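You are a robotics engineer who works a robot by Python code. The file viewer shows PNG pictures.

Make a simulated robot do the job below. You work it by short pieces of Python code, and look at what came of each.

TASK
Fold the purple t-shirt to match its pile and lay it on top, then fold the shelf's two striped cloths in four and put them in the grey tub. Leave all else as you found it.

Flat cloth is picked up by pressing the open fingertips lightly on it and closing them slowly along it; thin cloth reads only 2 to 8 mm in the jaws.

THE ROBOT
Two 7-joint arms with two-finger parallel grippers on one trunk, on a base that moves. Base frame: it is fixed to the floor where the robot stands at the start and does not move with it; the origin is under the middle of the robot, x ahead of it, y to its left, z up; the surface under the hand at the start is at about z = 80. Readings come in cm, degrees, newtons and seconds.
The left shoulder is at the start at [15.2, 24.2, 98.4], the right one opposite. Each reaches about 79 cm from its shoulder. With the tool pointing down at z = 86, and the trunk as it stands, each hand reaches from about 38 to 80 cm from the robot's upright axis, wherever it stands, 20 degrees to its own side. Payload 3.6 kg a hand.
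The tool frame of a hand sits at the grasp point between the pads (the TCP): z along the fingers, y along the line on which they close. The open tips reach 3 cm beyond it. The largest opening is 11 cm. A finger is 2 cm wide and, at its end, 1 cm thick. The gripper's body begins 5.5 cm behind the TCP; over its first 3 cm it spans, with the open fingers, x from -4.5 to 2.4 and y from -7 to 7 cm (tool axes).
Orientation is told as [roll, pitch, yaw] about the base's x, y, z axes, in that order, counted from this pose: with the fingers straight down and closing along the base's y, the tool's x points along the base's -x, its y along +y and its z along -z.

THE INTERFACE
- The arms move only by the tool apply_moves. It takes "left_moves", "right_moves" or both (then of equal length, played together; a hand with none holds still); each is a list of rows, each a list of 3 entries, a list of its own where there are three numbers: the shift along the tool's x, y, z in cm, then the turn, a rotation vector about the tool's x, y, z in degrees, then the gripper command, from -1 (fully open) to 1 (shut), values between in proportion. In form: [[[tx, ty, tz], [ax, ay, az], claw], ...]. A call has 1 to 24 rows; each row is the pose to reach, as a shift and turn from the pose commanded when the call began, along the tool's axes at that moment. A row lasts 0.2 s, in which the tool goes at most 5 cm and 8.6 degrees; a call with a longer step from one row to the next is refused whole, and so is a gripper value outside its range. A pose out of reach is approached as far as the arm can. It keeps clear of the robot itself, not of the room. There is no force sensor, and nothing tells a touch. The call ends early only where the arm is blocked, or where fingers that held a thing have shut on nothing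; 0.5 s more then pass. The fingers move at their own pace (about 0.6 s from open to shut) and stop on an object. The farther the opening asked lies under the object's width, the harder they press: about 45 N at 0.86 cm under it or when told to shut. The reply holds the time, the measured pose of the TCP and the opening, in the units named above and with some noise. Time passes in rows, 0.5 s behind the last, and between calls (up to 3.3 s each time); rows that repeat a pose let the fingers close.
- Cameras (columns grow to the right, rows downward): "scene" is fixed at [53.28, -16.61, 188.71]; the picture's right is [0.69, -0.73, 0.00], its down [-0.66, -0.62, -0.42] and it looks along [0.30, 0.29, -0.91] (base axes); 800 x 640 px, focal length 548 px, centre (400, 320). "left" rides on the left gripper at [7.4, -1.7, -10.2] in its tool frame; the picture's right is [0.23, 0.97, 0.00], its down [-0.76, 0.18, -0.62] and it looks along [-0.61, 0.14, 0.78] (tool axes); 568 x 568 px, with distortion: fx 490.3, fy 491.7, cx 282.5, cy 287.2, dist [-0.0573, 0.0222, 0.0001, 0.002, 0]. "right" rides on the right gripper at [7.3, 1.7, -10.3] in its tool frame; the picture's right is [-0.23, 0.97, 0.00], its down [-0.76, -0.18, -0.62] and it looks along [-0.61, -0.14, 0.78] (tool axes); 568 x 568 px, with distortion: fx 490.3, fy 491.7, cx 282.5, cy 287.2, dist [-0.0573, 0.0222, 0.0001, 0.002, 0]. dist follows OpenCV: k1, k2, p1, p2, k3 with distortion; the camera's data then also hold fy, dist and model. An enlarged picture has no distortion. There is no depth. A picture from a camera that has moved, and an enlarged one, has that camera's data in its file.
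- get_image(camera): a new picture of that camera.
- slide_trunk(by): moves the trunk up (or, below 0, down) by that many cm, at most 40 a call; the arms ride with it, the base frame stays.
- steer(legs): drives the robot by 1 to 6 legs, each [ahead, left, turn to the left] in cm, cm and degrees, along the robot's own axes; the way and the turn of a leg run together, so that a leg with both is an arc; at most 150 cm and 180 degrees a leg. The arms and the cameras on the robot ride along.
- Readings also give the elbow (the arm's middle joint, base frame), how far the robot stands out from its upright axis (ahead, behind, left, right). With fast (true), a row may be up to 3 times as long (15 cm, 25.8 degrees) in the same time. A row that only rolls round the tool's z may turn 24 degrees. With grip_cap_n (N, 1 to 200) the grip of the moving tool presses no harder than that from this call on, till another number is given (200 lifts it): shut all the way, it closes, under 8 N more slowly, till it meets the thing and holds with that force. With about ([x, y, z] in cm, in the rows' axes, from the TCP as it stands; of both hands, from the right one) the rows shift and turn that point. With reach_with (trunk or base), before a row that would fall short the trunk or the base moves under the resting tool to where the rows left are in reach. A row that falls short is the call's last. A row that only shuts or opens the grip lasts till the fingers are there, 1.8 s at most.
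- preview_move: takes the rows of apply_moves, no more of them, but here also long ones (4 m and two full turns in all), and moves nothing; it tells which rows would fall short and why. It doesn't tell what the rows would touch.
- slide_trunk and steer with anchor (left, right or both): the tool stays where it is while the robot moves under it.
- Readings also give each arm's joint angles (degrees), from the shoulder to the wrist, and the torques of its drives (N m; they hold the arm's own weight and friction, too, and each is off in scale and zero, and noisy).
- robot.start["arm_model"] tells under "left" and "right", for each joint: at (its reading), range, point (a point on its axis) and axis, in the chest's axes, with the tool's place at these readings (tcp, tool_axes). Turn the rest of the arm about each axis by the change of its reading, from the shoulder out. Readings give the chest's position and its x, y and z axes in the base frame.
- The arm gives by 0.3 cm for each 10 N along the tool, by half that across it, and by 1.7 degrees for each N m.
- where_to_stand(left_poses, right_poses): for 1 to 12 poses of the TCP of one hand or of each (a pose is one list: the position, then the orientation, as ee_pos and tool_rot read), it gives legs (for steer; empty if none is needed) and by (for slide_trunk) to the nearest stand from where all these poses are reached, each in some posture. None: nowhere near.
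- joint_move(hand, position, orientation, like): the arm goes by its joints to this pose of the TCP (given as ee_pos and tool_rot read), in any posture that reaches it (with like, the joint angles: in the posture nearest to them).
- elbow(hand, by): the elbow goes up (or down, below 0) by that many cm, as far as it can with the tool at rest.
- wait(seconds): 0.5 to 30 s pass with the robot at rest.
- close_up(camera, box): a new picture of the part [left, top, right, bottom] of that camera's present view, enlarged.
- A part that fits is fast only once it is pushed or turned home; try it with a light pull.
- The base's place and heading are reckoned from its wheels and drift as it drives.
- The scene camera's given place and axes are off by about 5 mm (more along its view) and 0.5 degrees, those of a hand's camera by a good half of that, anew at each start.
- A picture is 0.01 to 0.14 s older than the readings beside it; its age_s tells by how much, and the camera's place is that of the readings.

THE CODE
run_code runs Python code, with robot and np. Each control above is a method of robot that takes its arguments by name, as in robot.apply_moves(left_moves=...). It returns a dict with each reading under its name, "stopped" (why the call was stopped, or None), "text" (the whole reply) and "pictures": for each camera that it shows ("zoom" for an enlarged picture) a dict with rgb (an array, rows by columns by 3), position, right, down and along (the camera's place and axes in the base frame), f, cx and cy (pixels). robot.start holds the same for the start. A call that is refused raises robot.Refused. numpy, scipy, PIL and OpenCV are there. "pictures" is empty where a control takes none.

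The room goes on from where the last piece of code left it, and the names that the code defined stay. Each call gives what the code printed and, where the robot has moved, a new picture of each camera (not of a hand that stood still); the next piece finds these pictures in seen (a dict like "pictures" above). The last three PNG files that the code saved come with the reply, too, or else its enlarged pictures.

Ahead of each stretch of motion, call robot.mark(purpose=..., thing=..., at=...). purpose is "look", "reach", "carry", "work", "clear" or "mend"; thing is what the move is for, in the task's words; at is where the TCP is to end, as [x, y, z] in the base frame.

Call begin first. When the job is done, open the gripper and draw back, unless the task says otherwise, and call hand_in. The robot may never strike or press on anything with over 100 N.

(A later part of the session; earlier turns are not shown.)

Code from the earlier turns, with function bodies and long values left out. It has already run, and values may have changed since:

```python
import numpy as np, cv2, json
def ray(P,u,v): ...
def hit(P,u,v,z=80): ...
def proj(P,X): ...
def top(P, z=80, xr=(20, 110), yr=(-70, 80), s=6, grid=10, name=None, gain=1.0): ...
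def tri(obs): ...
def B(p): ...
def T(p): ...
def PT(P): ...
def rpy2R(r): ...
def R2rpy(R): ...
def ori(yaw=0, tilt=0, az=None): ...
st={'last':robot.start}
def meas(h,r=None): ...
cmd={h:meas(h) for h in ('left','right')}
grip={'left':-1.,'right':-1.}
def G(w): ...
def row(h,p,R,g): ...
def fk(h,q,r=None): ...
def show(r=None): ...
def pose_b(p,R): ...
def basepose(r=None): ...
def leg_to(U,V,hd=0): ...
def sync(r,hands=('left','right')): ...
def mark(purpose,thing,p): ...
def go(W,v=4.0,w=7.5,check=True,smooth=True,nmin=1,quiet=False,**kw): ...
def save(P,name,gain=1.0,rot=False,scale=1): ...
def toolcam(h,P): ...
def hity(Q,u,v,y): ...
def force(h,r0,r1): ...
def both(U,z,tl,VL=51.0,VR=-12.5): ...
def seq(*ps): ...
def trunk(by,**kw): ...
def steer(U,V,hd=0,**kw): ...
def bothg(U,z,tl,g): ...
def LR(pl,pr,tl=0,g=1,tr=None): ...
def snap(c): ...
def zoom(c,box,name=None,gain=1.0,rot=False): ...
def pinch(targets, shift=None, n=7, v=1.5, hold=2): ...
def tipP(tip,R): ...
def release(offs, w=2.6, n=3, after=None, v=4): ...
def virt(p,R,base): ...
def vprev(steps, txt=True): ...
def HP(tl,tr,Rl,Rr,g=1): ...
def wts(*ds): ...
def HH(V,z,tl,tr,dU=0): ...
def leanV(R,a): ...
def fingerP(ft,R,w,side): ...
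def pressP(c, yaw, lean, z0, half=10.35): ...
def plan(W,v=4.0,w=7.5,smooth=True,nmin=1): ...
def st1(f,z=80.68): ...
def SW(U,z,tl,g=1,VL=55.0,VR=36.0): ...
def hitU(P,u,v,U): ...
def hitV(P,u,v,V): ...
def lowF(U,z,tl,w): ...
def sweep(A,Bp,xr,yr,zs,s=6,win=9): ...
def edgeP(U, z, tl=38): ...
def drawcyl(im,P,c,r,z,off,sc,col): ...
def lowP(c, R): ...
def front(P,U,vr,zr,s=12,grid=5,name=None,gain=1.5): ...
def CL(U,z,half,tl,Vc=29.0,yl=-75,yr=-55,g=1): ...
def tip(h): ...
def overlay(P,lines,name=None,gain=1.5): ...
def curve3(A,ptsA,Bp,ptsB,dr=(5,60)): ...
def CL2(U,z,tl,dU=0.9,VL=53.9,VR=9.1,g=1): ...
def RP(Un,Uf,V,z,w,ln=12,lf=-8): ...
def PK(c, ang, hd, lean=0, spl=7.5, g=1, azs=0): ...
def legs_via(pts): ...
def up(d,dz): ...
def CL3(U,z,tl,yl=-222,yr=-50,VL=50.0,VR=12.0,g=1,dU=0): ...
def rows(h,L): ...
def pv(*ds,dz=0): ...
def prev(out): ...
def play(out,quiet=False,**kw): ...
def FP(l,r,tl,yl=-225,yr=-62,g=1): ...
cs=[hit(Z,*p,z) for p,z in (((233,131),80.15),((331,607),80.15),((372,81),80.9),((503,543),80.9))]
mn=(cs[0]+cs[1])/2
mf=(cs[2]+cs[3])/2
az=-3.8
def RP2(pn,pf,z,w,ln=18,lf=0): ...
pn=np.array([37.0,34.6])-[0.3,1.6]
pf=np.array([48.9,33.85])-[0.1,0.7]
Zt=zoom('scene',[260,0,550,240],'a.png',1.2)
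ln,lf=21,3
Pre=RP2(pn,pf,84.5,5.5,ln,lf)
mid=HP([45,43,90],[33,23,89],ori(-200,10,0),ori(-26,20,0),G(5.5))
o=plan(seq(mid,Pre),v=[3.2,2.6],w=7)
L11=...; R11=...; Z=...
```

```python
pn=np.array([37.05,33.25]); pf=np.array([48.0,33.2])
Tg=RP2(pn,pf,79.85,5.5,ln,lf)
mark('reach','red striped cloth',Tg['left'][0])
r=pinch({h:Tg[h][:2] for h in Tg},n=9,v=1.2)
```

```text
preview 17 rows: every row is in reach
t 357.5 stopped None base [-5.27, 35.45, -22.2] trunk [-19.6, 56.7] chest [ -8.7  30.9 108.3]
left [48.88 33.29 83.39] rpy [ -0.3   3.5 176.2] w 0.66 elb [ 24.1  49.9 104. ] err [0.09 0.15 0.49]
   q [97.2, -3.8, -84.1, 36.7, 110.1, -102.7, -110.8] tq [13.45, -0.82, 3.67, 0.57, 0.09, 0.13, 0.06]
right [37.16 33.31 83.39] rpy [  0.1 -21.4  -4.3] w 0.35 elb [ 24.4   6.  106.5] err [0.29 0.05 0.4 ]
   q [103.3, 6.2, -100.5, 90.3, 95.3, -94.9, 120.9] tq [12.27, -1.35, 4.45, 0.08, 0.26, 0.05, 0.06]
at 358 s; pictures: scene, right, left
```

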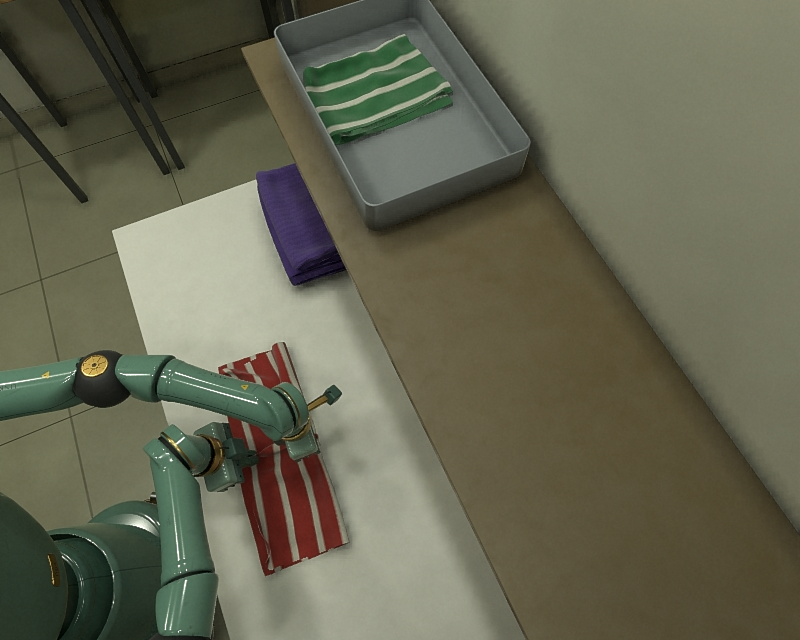

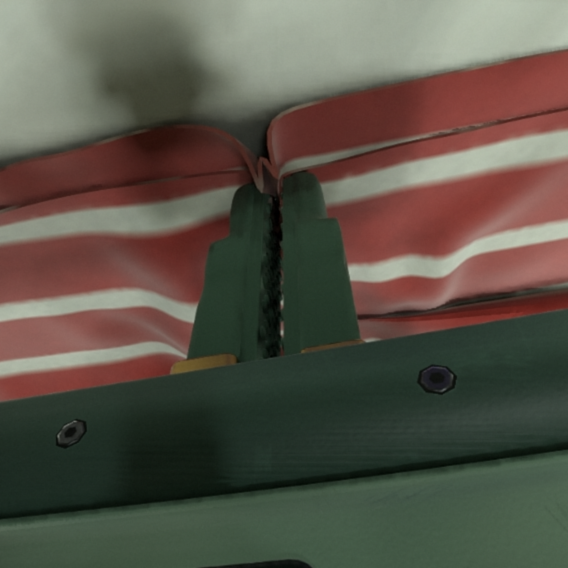

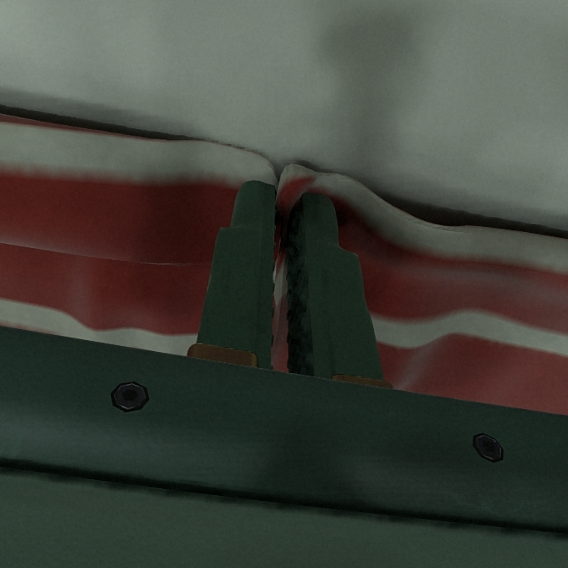

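```python
tl_=cmd['left'][0]+3*cmd['left'][1][:,2]; tr_=cmd['right'][0]+3*cmd['right'][1][:,2]; c0=(tl_+tr_)/2
print(tl_,tr_,np.linalg.norm((tl_-tr_)[:2])/2)
Rl_,Rr2=cmd['left'][1],cmd['right'][1]
K1=HP([tl_[0],tl_[1],87],[tr_[0],tr_[1],87],Rl_,Rr2)
K2=HP([tl_[0]-1.5,tl_[1],97],[tr_[0]-1.7,tr_[1],97],ori(-180+az,4,az),ori(az,20,az))
K3=PK([39.5,33.2,103],25,5.7,lean=6,spl=8)
K4=PK([38,33,106],60,5.85,lean=22,spl=7)
K5=PK([38,32,108],90,6.0,lean=38,spl=6)
o=plan(seq(K1,K2,K3,K4,K5),v=[1.8,2.6,3,3,3],w=7.5)
if prev(o):
    mark('work','red striped cloth',K5['left'][0])
    play(o)
    S12=snap('scene'); Z=zoom('scene',[120,340,360,532],'a.png',1.4)
```

```text
[48.94661232 33.13712608 79.89971916] [37.93495152 33.19122158 80.19044955] 5.505896831999604
preview 22 rows: every row is in reach
t 362.4 stopped None base [-5.27, 35.44, -22.2] trunk [-19.6, 56.7] chest [ -8.6  30.9 108.3]
left [ 36.21  38.4  110.36] rpy [ 38.3  -4.9 -93.6] w 0.26 elb [ 17.8  68.4 122.3] err [0.05 0.09 0.01]
   q [135.9, 31.0, -92.2, 111.9, 112.7, -97.4, 21.4] tq [11.59, 0.05, 7.28, -3.89, -0.5, -0.27, 0.06]
right [ 36.28  25.57 110.34] rpy [-38.4  -5.   93.6] w 0.35 elb [ 23.1  -1.7 111. ] err [ 0.12 -0.11 -0.01]
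   q [108.0, 19.7, -59.9, 109.0, 116.0, -137.8, 37.3] tq [14.84, -1.03, 5.7, -0.87, -0.6, -0.62, 0.0]
at 364 s; pictures: scene, right, left, a.png
```

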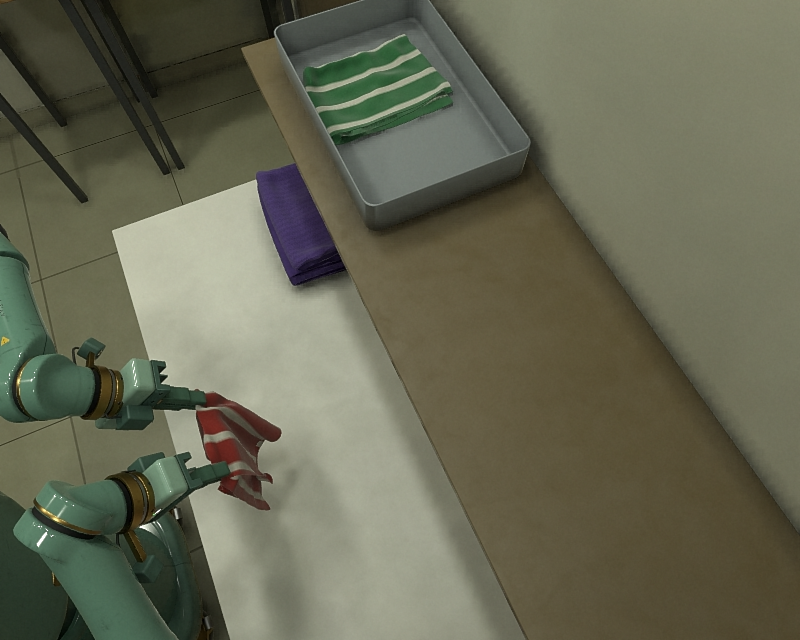

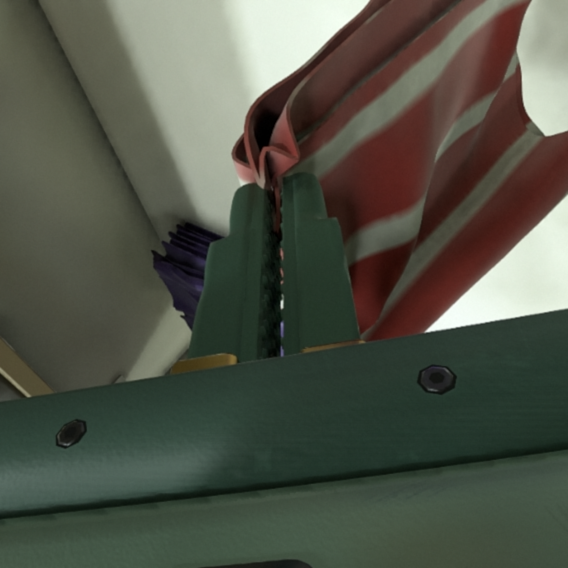

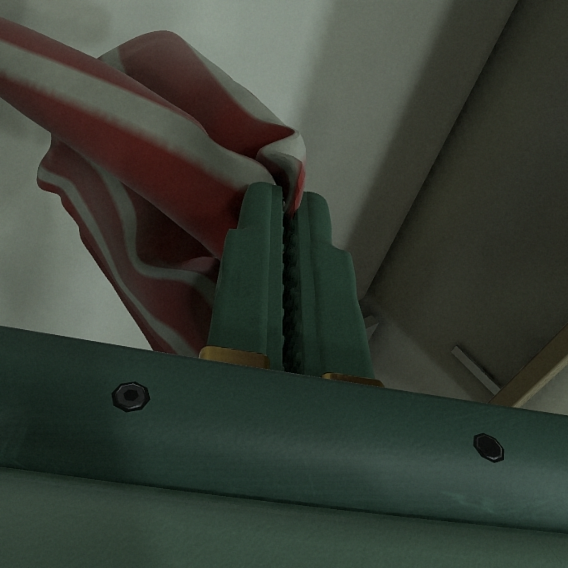

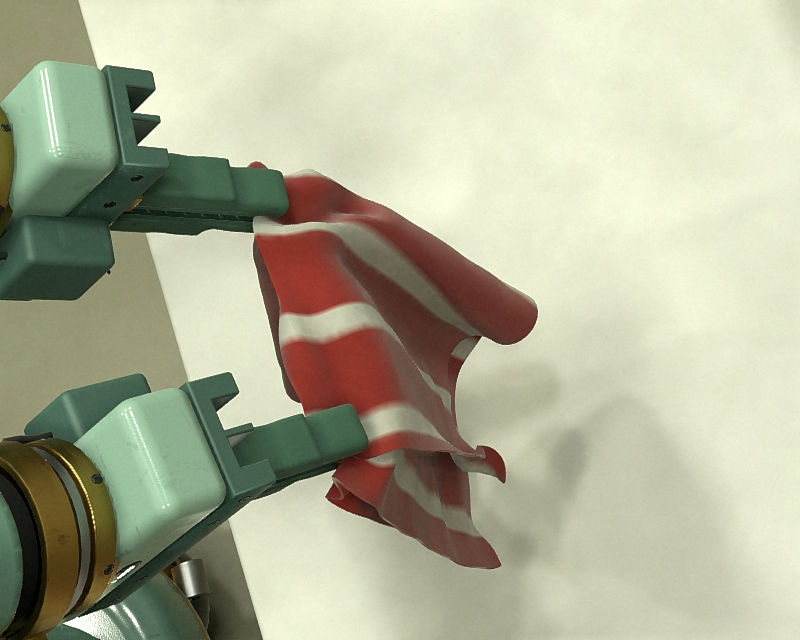

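```python
L12=snap('left'); R12=snap('right')
zoom('left',[0,0,380,380],'a.png',2.0); zoom('right',[208,0,568,360],'b.png',1.3)
Z=zoom('scene',[180,380,340,520],'c.png',1.5)
print(tip('left'),tip('right'),st['last']['left_gripper_width'])
```

```text
[ 38.05444932  38.08381291 108.01427526] [ 38.12876731  25.89510996 107.9978662 ] 0.26
at 364 s; pictures: a.png, b.png, c.png
```

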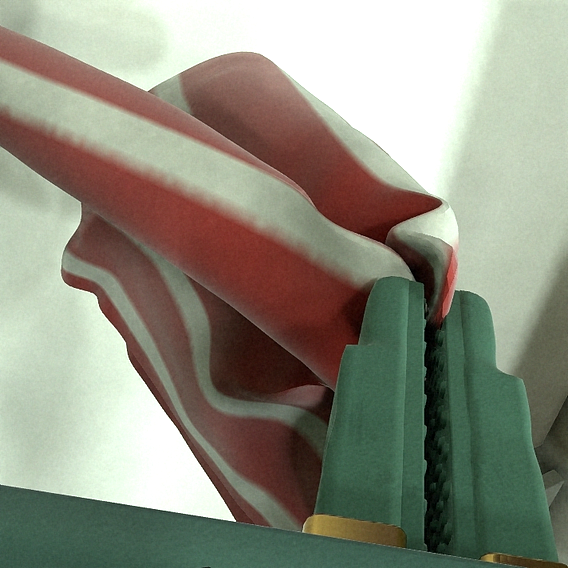

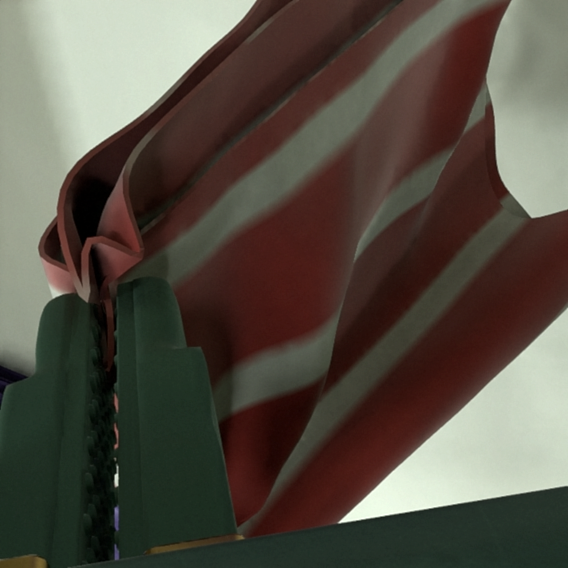

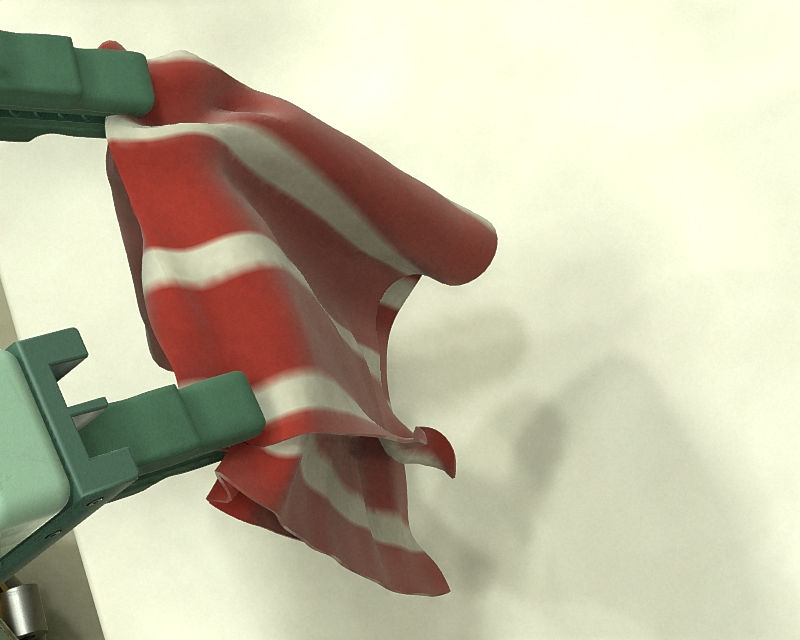

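```python
mark('carry','red striped cloth',[75.5,58.6,121])
trunk(25)
bu,bv,bh=basepose()
K6=PK([39,bv,147],90,6.0,lean=70,spl=5.5)
go(seq(K6),v=3.0,w=6.5)
```

```text
t 368.0 stopped None base [-5.27, 35.45, -22.2] trunk [-44.6, 31.7] chest [-16.   31.  133.2]
left [ 36.19  38.41 135.25] rpy [ 38.7  -4.7 -93.7] w 0.26 elb [ 12.8  66.4 145. ] err [0. 0. 0.]
   q [116.8, 26.9, -90.2, 96.5, 106.8, -95.0, 9.0] tq [14.01, 0.57, 7.39, -2.64, -0.6, 0.04, 0.11]
right [ 36.33  25.67 135.24] rpy [-38.6  -4.8  93.4] w 0.35 elb [ 14.5  -2.1 141.6] err [0. 0. 0.]
   q [108.1, 21.3, -78.8, 93.1, 104.4, -106.1, 12.6] tq [16.2, -0.09, 6.92, -1.2, -0.55, -0.35, -0.08]
preview 5 rows: every row is in reach
t 370.0 stopped None base [-5.27, 35.45, -22.2] trunk [-44.6, 31.7] chest [-16.   31.  133.2]
left [ 36.18  37.18 148.15] rpy [ 69.9  -2.  -95.2] w 0.26 elb [ 11.   66.4 148.4] err [-0.02 -0.    0.13]
   q [124.0, 26.6, -87.1, 102.8, 82.4, -94.1, 15.7] tq [12.32, 0.7, 7.46, -3.27, -0.97, -0.15, 0.02]
right [ 36.16  24.56 148.18] rpy [-70.1  -1.8  95.3] w 0.35 elb [ 12.9  -3.8 144.7] err [-0.03 -0.04  0.16]
   q [114.2, 24.7, -75.1, 102.4, 80.1, -103.0, 13.1] tq [13.84, -0.11, 6.29, -1.89, -1.09, -0.32, 0.05]
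at 370 s; pictures: scene, right, left
```

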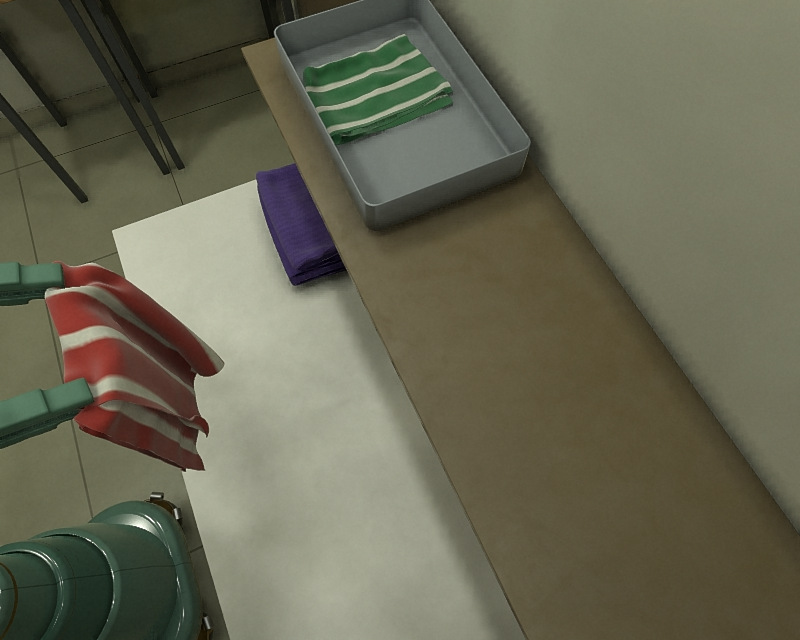

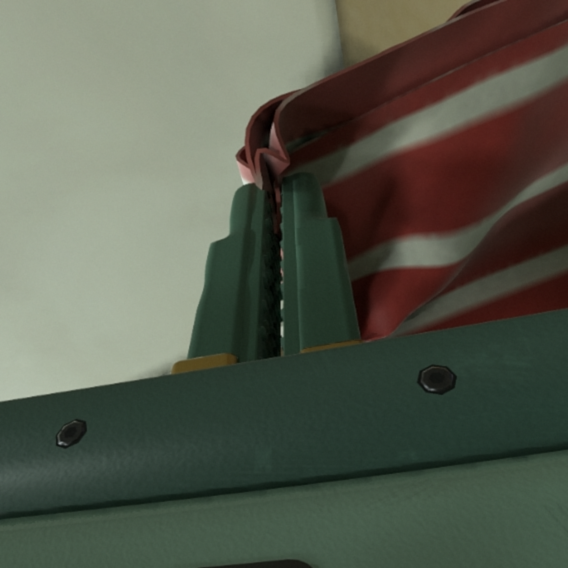

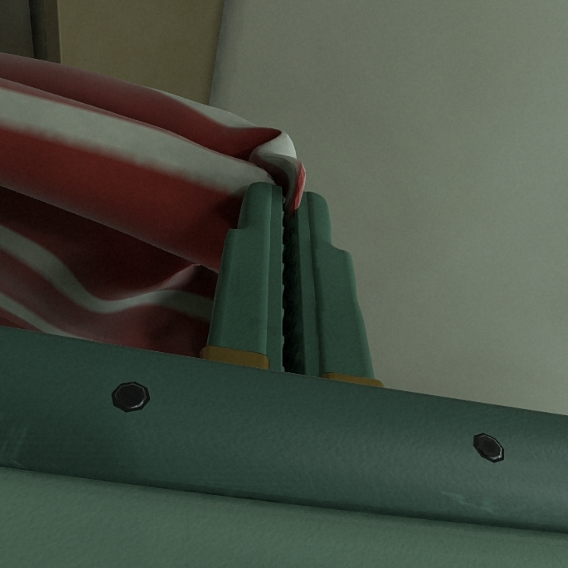

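```python
Z=zoom('scene',[20,240,280,490],'a.png',1.4)
for uv in [(224,366),(208,433),(204,469),(185,470)]:
    print(uv,[hit(PT(seen['scene']),*uv,z).round(1).tolist() for z in (124,126,128)])
```

```text
(224, 366) [[45.3, 34.9, 124.0], [45.6, 34.0, 126.0], [45.9, 33.0, 128.0]]
(208, 433) [[41.1, 27.6, 124.0], [41.6, 26.9, 126.0], [42.0, 26.2, 128.0]]
(204, 469) [[39.5, 23.7, 124.0], [40.0, 23.1, 126.0], [40.5, 22.5, 128.0]]
(185, 470) [[37.5, 24.5, 124.0], [38.0, 23.9, 126.0], [38.6, 23.3, 128.0]]
at 371 s; pictures: a.png
```

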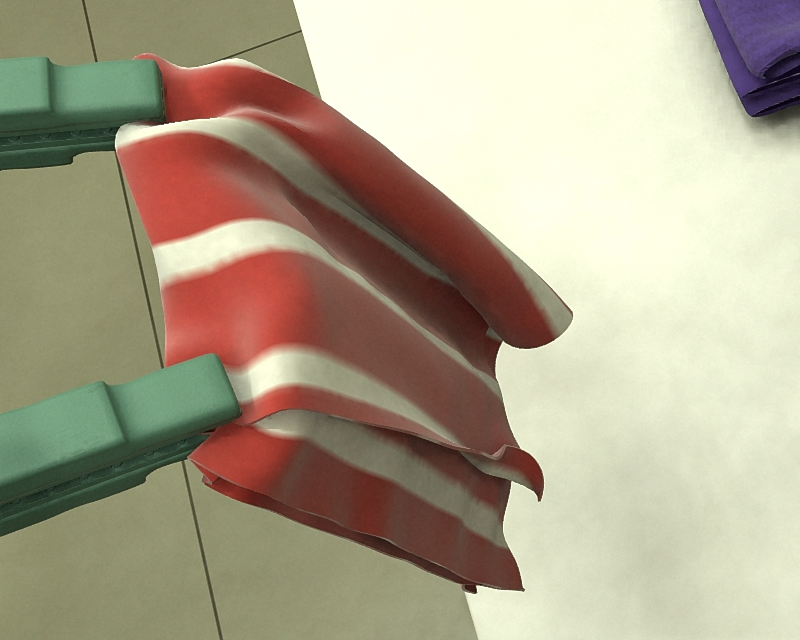

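```python
lg=legs_via([(-1,59.0,0),(13,59.0,0)]); print(lg)
r=robot.steer(legs=lg); sync(r); print(np.round(basepose(),2)); show(); print(tip('left'),tip('right'))
S13=snap('scene'); Z=zoom('scene',[180,0,500,256],None)
L_=[]
for h in ('left','right'):
    p,R=meas(h); t=p+3*R[:,2]; x,y,z=R.T
    L_.append((np.array([t+a*x+b*y for a,b in ((-1,-1.1),(1,-1.1),(1,1.1),(-1,1.1),(-1,-1.1))]),(255,255,0)))
overlay(Z,L_,'a.png',1.3)
```

```text
[[17.12, 28.14, 0.2], [14.0, 0.0, 0.0]]
[13.29 58.92 -0.5 ]
t 376.1 stopped None base [34.39, 49.65, -22.5] trunk [-44.6, 31.7] chest [ 15.   58.9 133.2]
left [ 67.26  65.14 148.13] rpy [ 69.9  -2.  -95.2] w 0.26 elb [ 42.3  94.3 148.4] err [0. 0. 0.]
   q [124.0, 26.6, -87.0, 102.8, 82.5, -94.1, 15.7] tq [12.86, 0.6, 7.11, -3.31, -0.88, -0.29, 0.08]
right [ 67.22  52.5  148.17] rpy [-70.   -1.8  95.3] w 0.35 elb [ 44.   24.  144.6] err [0. 0. 0.]
   q [114.2, 24.7, -75.1, 102.4, 80.2, -103.0, 13.1] tq [14.3, -0.39, 6.15, -1.95, -1.0, -0.44, 0.03]
[ 70.05874606  64.84656955 147.09964896] [ 70.0205977   52.7953066  147.14444587]
at 377 s; pictures: scene, right, left, a.png
```

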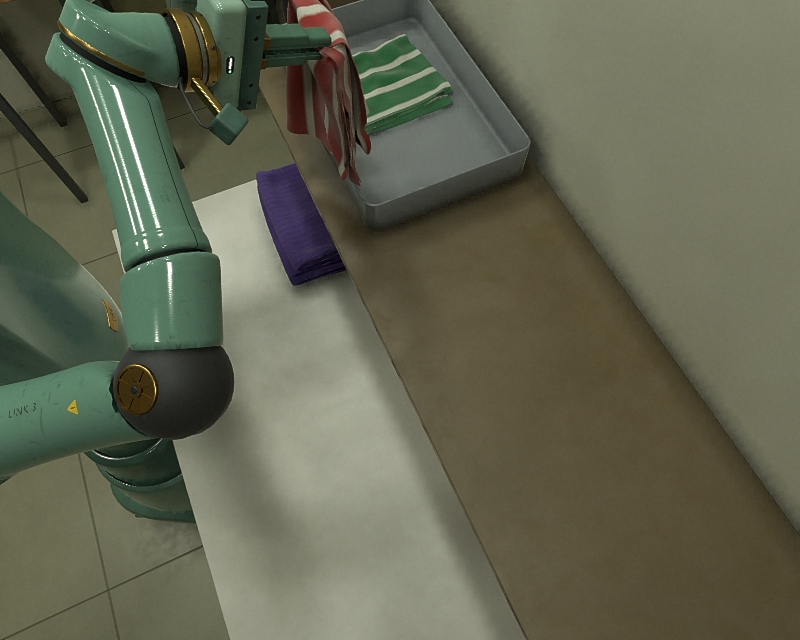

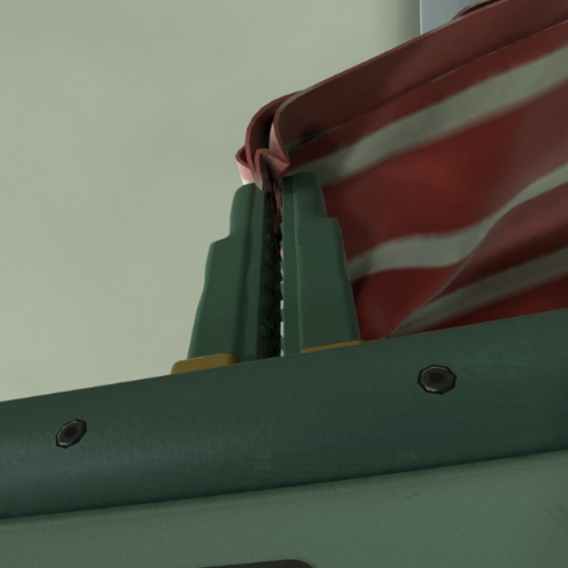

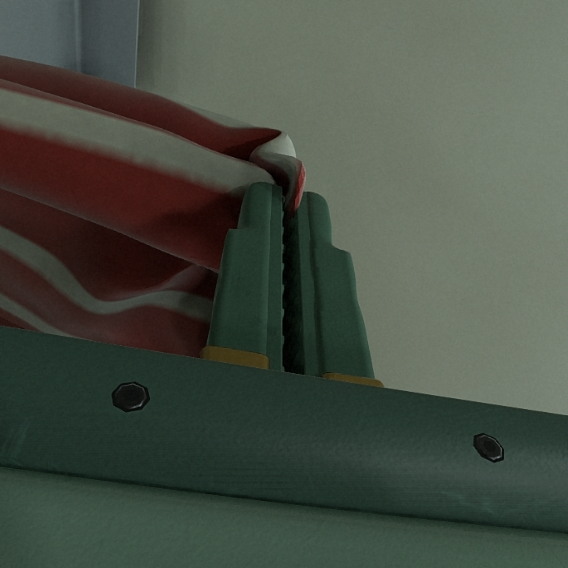

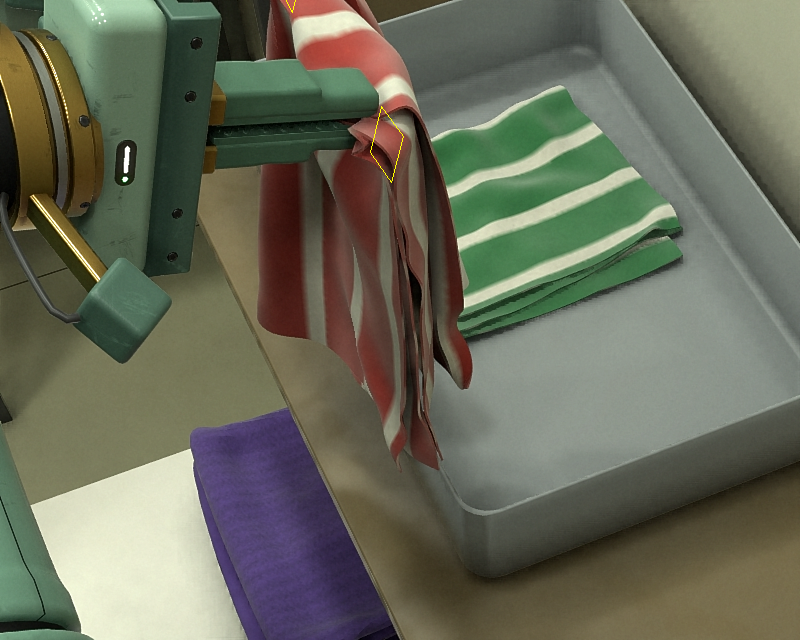

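```python
for nm,uv,V in (('near right corner',(400,468),52),('far inner',(440,468),51.5),('far outer',(468,388),56),('near tube',(260,325),66)):
    print(nm,hitV(Z,*uv,V).round(1))
P1=PK([80,59.8,146.7],90,6.0,lean=76,spl=5.5); P2=PK([88,60.3,142.2],90,6.0,lean=82,spl=5.5); P3=PK([94.8,60.5,139.7],90,6.0,lean=87,spl=5.5)
Q=[PK([89.8,59.7,131.5],90,6.0,lean=66,spl=5.5),PK([83.8,59.4,126],90,6.0,lean=42,spl=5.5),PK([75.6,59.3,118.3],90,6.0,lean=8,spl=5.5)]
ok=pv(P1,P2,P3,*Q)
if ok:
    mark('carry','red striped cloth',Q[-1]['left'][0])
    go(seq(P1,P2,P3),v=[2.4,2.2,1.6],w=6)
    S14=snap('scene'); Z=zoom('scene',[300,0,600,240],'a.png',1.3)
```

```text
near right corner [ 68.2  52.  127.3]
far inner [ 70.3  51.5 126.8]
far outer [ 74.   56.  126.9]
near tube [ 64.8  66.  126.4]
    every row is in reach
preview 13 rows: every row is in reach
t 380.7 stopped None base [34.39, 49.65, -22.5] trunk [-44.6, 31.7] chest [ 15.1  59.  133.3]
left [ 91.92  66.78 139.78] rpy [ 87.2  -0.3 -95.7] w 0.26 elb [ 48.3  83.5 137.8] err [ 0.1  -0.01 -0.08]
   q [101.4, 6.3, -92.5, 42.3, 30.4, -37.0, -4.8] tq [18.92, 0.8, 5.44, -0.73, -0.42, 0.07, -0.02]
right [ 91.85  54.23 139.77] rpy [-86.9  -0.1  95.5] w 0.33 elb [ 47.7  38.7 136.8] err [ 0.04  0.02 -0.09]
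   q [98.7, -2.3, -83.4, 32.4, 27.7, -36.0, -12.7] tq [20.6, 0.16, 3.55, 0.46, -0.47, -0.08, 0.02]
at 382 s; pictures: scene, right, left, a.png
```

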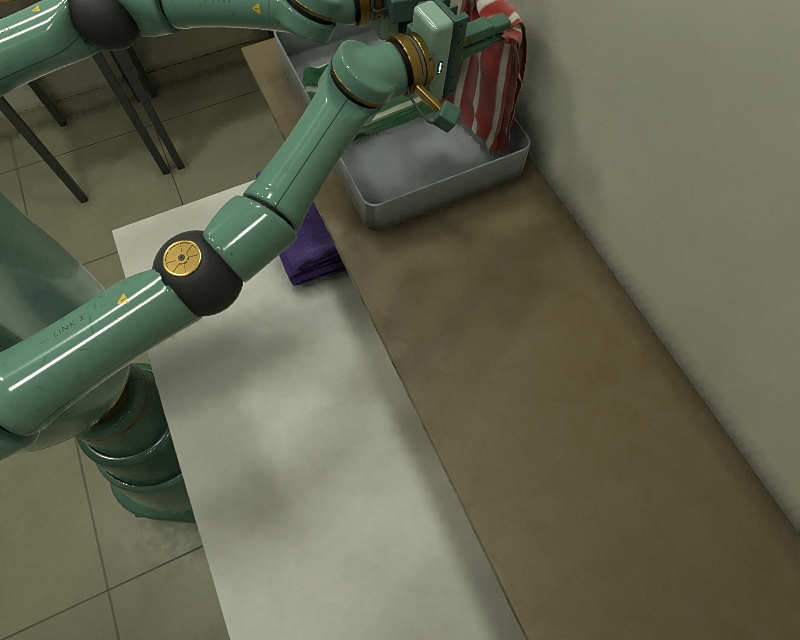

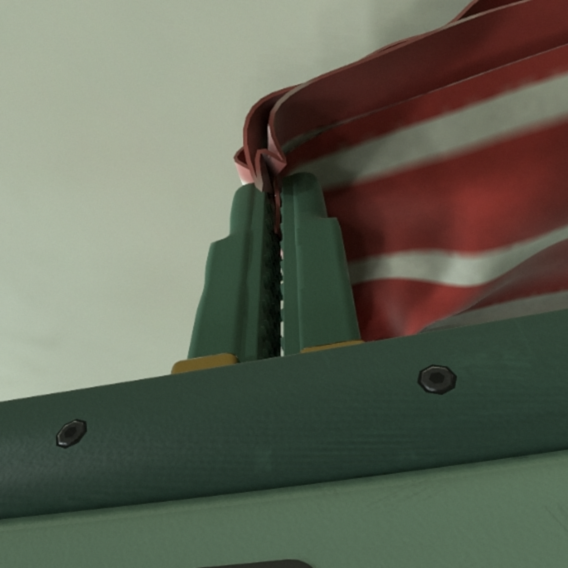

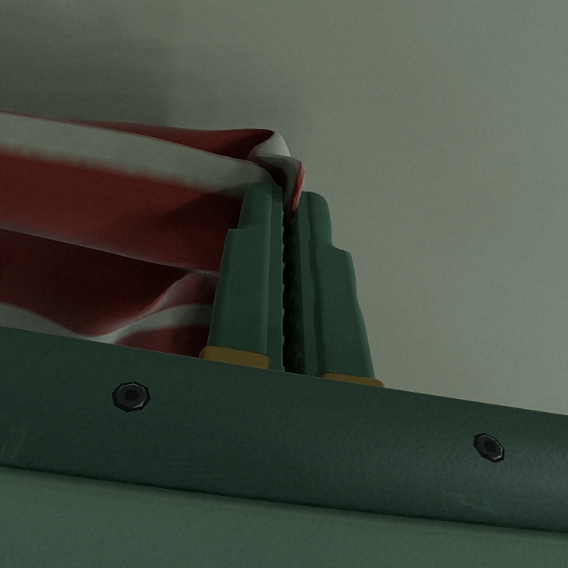

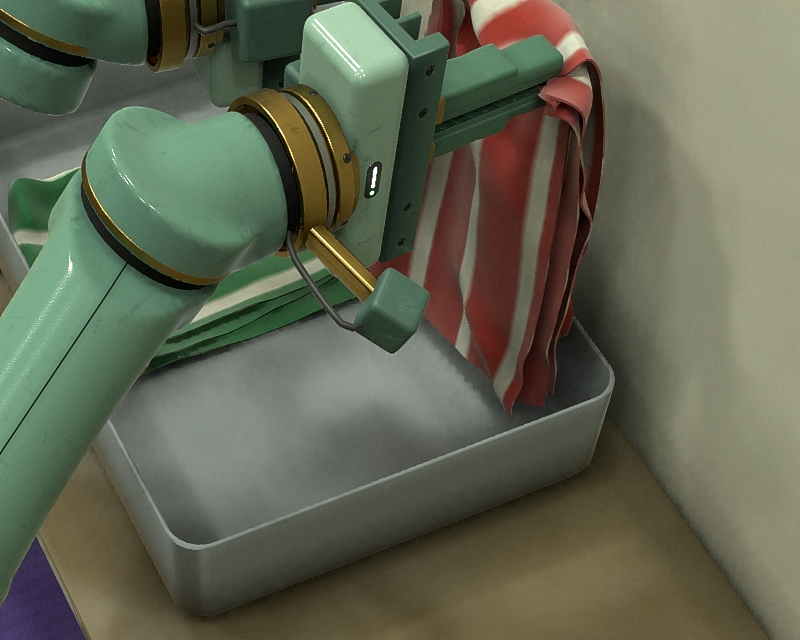

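```python
for nm,uv,Vs in (('near right corner',(511,414),(53,54,55)),('near inner',(543,405),(52,53,54)),('far outer',(566,337),(56,57,58)),('near tube',(372,268),(66,67,68))):
    print(nm,[hitV(Z,*uv,V).round(1).tolist() for V in Vs])
print('rim',[hit(Z,*p,123.2).round(1).tolist() for p in [(200,547),(400,472),(600,393),(612,372),(580,322),(165,525),(112,425)]])
p,R=meas('right'); t=p+3*R[:,2]; print(t,proj(Z,t[None]), [hit(Z,553,85,z).round(1).tolist() for z in (139.6,)])
```

```text
near right corner [[93.8, 53.0, 120.6], [94.5, 54.0, 119.2], [95.3, 55.0, 117.8]]
near inner [[95.1, 52.0, 121.8], [96.0, 53.0, 120.4], [96.8, 54.0, 118.9]]
far outer [[98.9, 56.0, 121.8], [99.8, 57.0, 120.5], [100.6, 58.0, 119.2]]
near tube [[90.9, 66.0, 121.6], [91.5, 67.0, 120.5], [92.0, 68.0, 119.5]]
rim [[72.4, 50.1, 123.2], [84.7, 50.1, 123.2], [97.7, 50.4, 123.2], [99.1, 51.5, 123.2], [99.4, 55.6, 123.2], [71.3, 52.2, 123.2], [71.3, 59.9, 123.2]]
[ 94.83613802  54.51530959 139.60776381] [[575.67358742 112.40709443]] [[94.8, 56.6, 139.6]]
at 382 s; pictures: none, as the robot has not moved
```

```python
Q=[PK([94.6,60.3,137.4],90,6.0,lean=84,spl=5.5),PK([91.4,59.6,134.2],90,6.0,lean=72,spl=5.5),PK([86.4,59.2,129.5],90,6.0,lean=52,spl=5.5),PK([80.5,59.1,123.8],90,6.0,lean=28,spl=5.5),PK([75.9,59.1,118.3],90,6.0,lean=6,spl=5.5)]
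go(seq(*Q),v=[1.2,1.5,1.8,1.8,1.5],w=6)
S15=snap('scene'); Z=zoom('scene',[270,20,550,244],'a.png',1.3)
```

```text
preview 17 rows: every row is in reach
t 386.8 stopped None base [34.39, 49.65, -22.5] trunk [-44.6, 31.7] chest [ 15.1  59.  133.3]
left [ 75.68  65.35 121.2 ] rpy [  5.9  -5.4 -90.6] w 0.26 elb [ 48.3  80.7 136.2] err [ 0.09 -0.04 -0.07]
   q [97.7, 1.3, -83.2, 34.7, 123.7, -109.6, -21.0] tq [18.26, -0.13, 4.95, 0.13, 0.19, -0.02, 0.02]
right [ 75.67  52.82 121.21] rpy [-5.9 -5.7 90.6] w 0.33 elb [ 47.9  38.5 135.3] err [ 0.08  0.01 -0.06]
   q [95.0, -2.3, -71.8, 30.4, 114.7, -113.7, -21.4] tq [19.4, -1.05, 2.99, 1.28, 0.0, -0.1, 0.02]
at 387 s; pictures: scene, right, left, a.png
```

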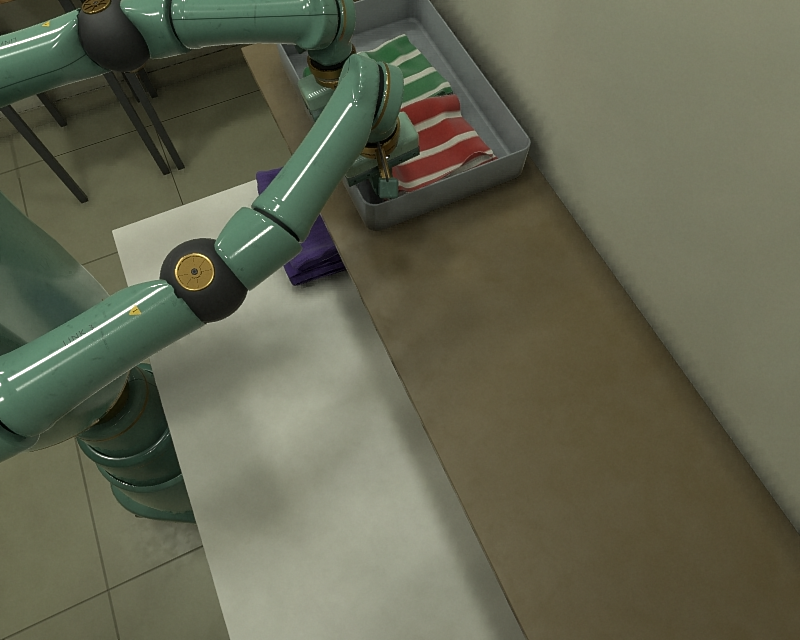

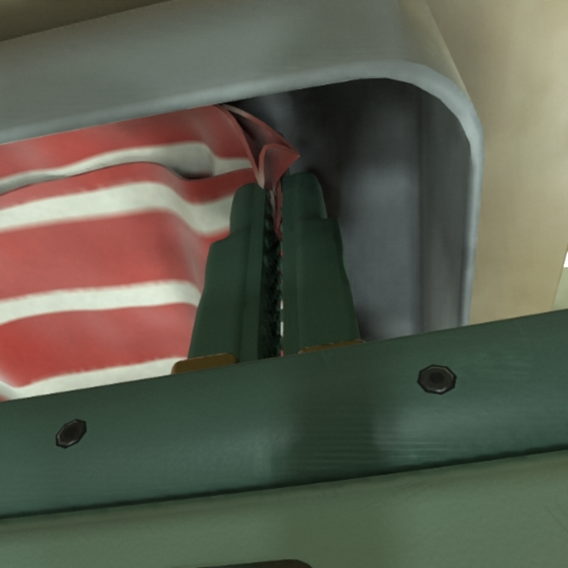

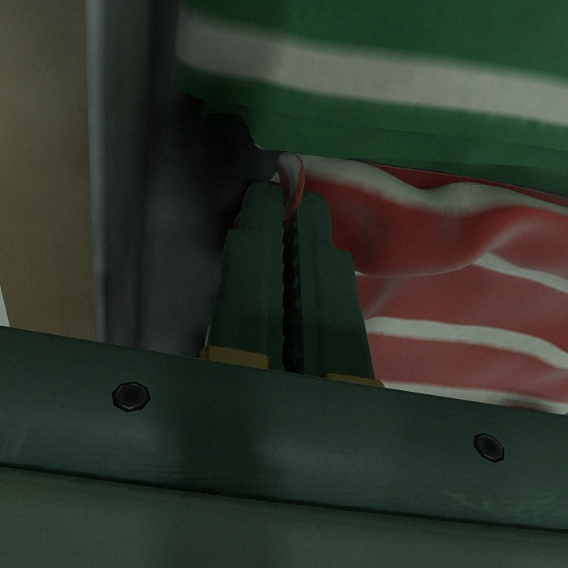

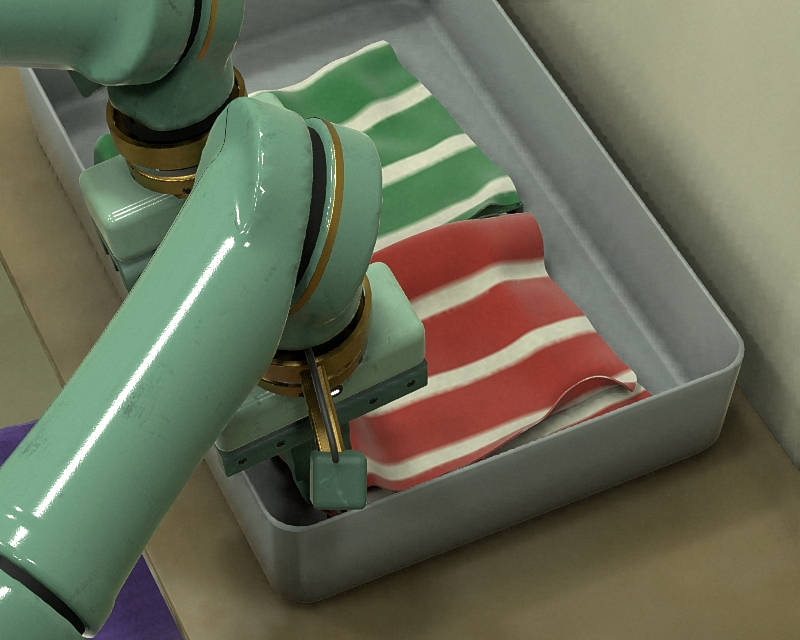

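```python
Ra=PK([75.3,59.1,127.5],90,6.2,lean=14,spl=5.5,g=G(2.4))
Rb=PK([68,59.1,134],90,9,lean=26,spl=4,g=G(6))
Rc=PK([52,59.1,136],90,17,lean=32,spl=0,g=-1)
mark('clear','red striped cloth',Rc['left'][0])
after=seq(PK([75.2,59.1,121],90,6.0,lean=8,spl=5.5,g=G(2.4)),Ra,Rb,Rc)
o=plan({h:[(cmd[h][0]+np.array([-0.6,0,0]),None,G(2.4))] for h in cmd},nmin=3)
for h in o: o[h]+=[o[h][-1]]
sv=dict(cmd); sg=dict(grip)
for h in o: cmd[h]=o[h][-1][:2]; grip[h]=o[h][-1][2]
o2=plan(after,v=[1.2,2.2,3.2,4])
cmd.update(sv); grip.update(sg)
for h in o: o[h]+=o2[h]
if prev(o):
    play(o)
    S16=snap('scene'); Z=zoom('scene',[265,10,545,234],'a.png',1.25)
    top(Z,117.0,(64,104),(44,98),s=14,grid=5,name='b.png',gain=1.2)
```

```text
preview 17 rows: every row is in reach
t 391.4 stopped None base [34.39, 49.65, -22.5] trunk [-44.6, 31.7] chest [ 15.1  58.9 133.2]
left [ 50.27  76.08 138.67] rpy [ 32.   -0.3 -90.2] w 10.98 elb [ 34.5 103.9 148.9] err [-0.14 -0.02  0.13]
   q [135.4, 47.4, -89.1, 126.5, 138.2, -113.2, 27.0] tq [8.74, -2.89, 5.81, -4.47, -0.4, -0.19, 0.04]
right [ 50.3   42.15 138.57] rpy [-32.1  -0.1  90. ] w 10.96 elb [ 36.3  14.5 147. ] err [-0.11  0.05  0.03]
   q [126.7, 45.2, -79.8, 125.9, 139.7, -121.6, 32.8] tq [10.2, -2.31, 4.96, -3.62, -0.45, -0.41, -0.01]
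at 391 s; pictures: scene, right, left, a.png, b.png
```

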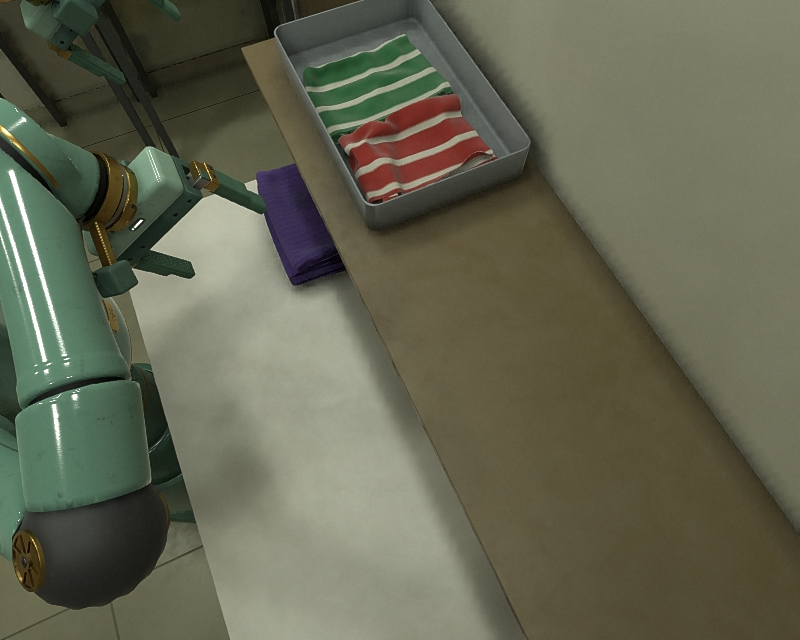

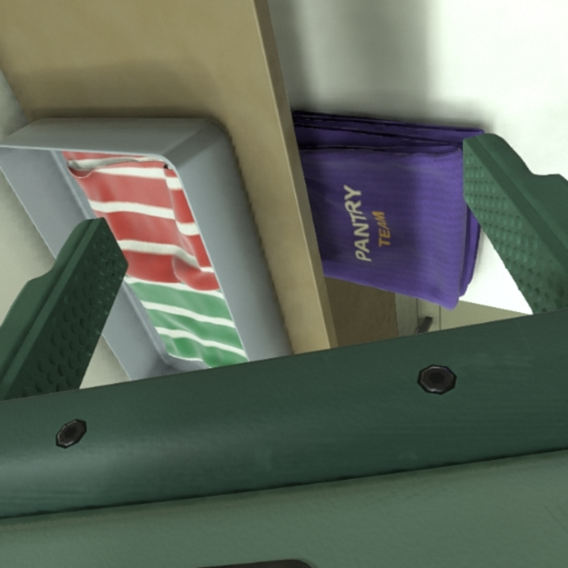

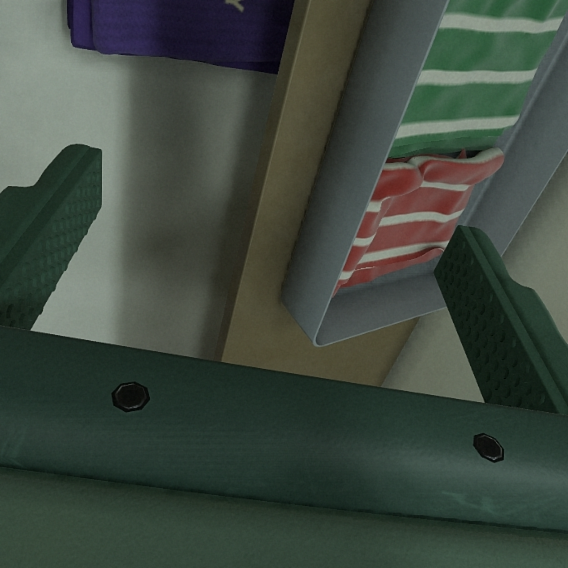

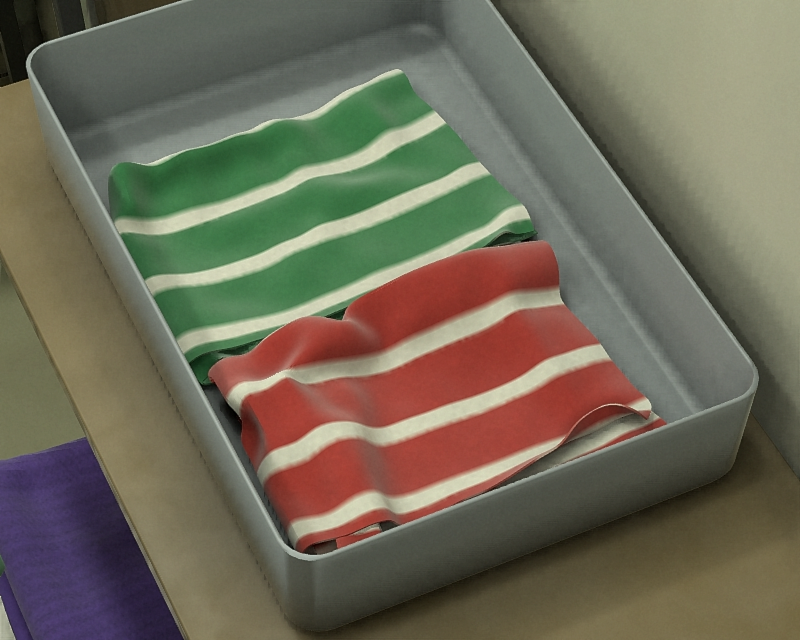

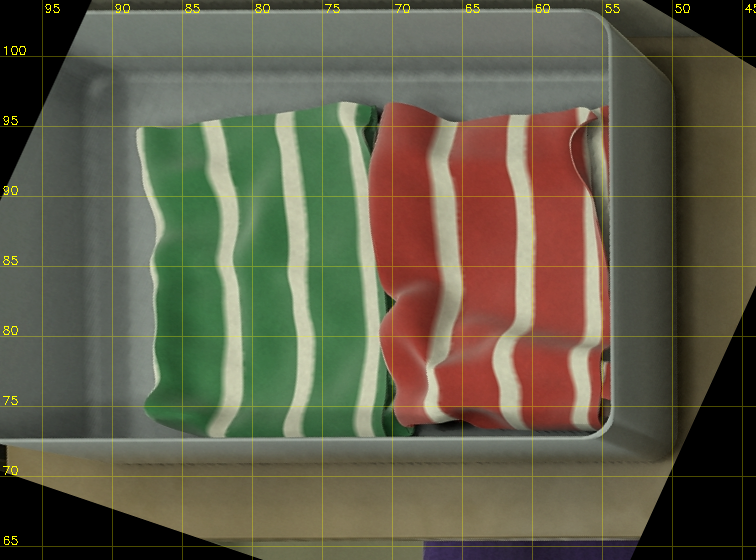

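```python
ZL=zoom('left',[330,120,530,320],'a.png',1.8)
ZR=zoom('right',[50,130,260,340],'b.png',1.0)
ZS=zoom('scene',[330,80,510,224],'c.png',1.3)
```

```text
at 391 s; pictures: a.png, b.png, c.png
```

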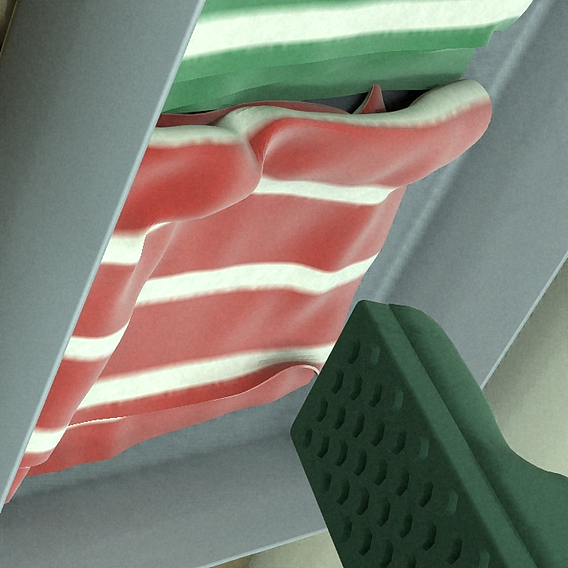

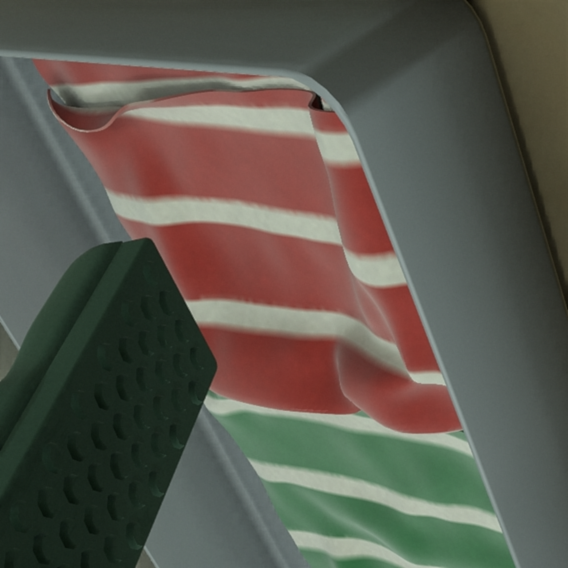

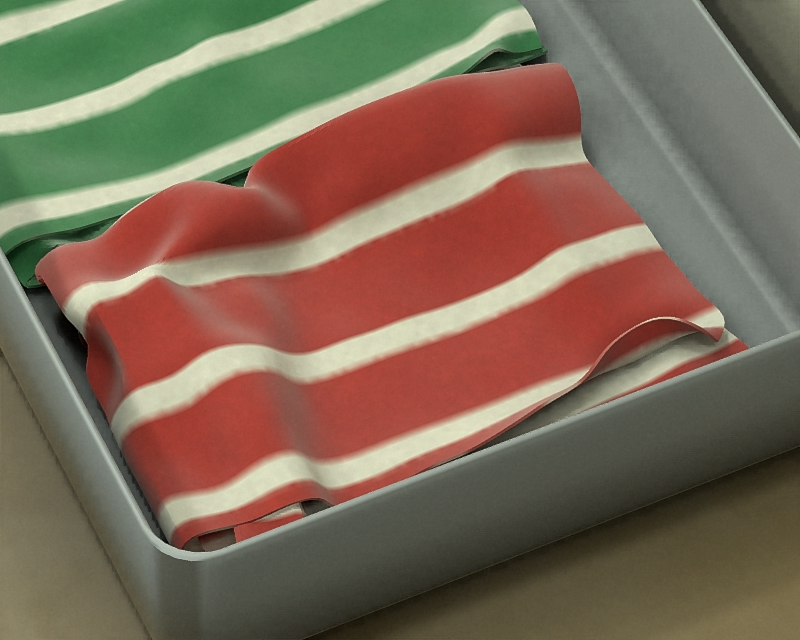

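```python
print('far-left top',tri([(ZS,568,70),(ZL,490,105)]))
print('notch',tri([(ZS,247,188),(ZL,262,140)]))
print('stripe5 far end',tri([(ZS,583,150),(ZL,392,195)]))
print('stripe6 far end',tri([(ZS,653,237),(ZL,368,266)]), tri([(ZS,653,237),(ZR,113,203)]))
print('lower tip',[hit(ZL,376,86,z).round(1).tolist() for z in (116.6,117.5,118.5)])
print('green corner',hit(ZL,468,77,116.6).round(1), hit(Zt,527,270,116.6).round(1))
print('lower edge',[hit(ZL,*p,116.8).round(1).tolist() for p in [(165,115),(260,100),(330,108),(355,112)]])
print('right edge',[hit(ZL,*p,116.8).round(1).tolist() for p in [(30,470),(110,455),(200,420),(290,395)]])
zoom('left',[400,135,510,205],'a.png',2.2)
top(ZL,117.0,(70,102),(48,76),s=22,grid=5,name='b.png',gain=1.9)
```

```text
far-left top (array([ 95.20468409,  67.63034017, 118.82996484]), [0.5607254693346257, 0.5607254693346632])
notch (array([ 81.43168354,  67.12424943, 119.27474285]), [0.38879322157882085, 0.38879322157883206])
stripe5 far end (array([ 93.51292812,  63.53884235, 118.40189789]), [1.135167457922614, 1.1351674579225945])
stripe6 far end (array([ 94.70435608,  59.56710874, 117.7865654 ]), [0.6673695366443431, 0.6673695366443604]) (array([ 94.14071484,  57.61195618, 119.25858228]), [1.1361330544025023, 1.1361330544025168])
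lower tip [[89.8, 67.4, 116.6], [88.4, 67.9, 117.5], [86.9, 68.5, 118.5]]
green corner [ 95.6  67.6 116.6] [ 95.6  69.5 116.6]
lower edge [[78.6, 66.9, 116.8], [83.2, 67.2, 116.8], [87.4, 66.7, 116.8], [89.0, 66.5, 116.8]]
right edge [[78.8, 50.8, 116.8], [83.4, 50.6, 116.8], [88.5, 51.5, 116.8], [94.5, 51.8, 116.8]]
at 391 s; pictures: a.png, b.png
```

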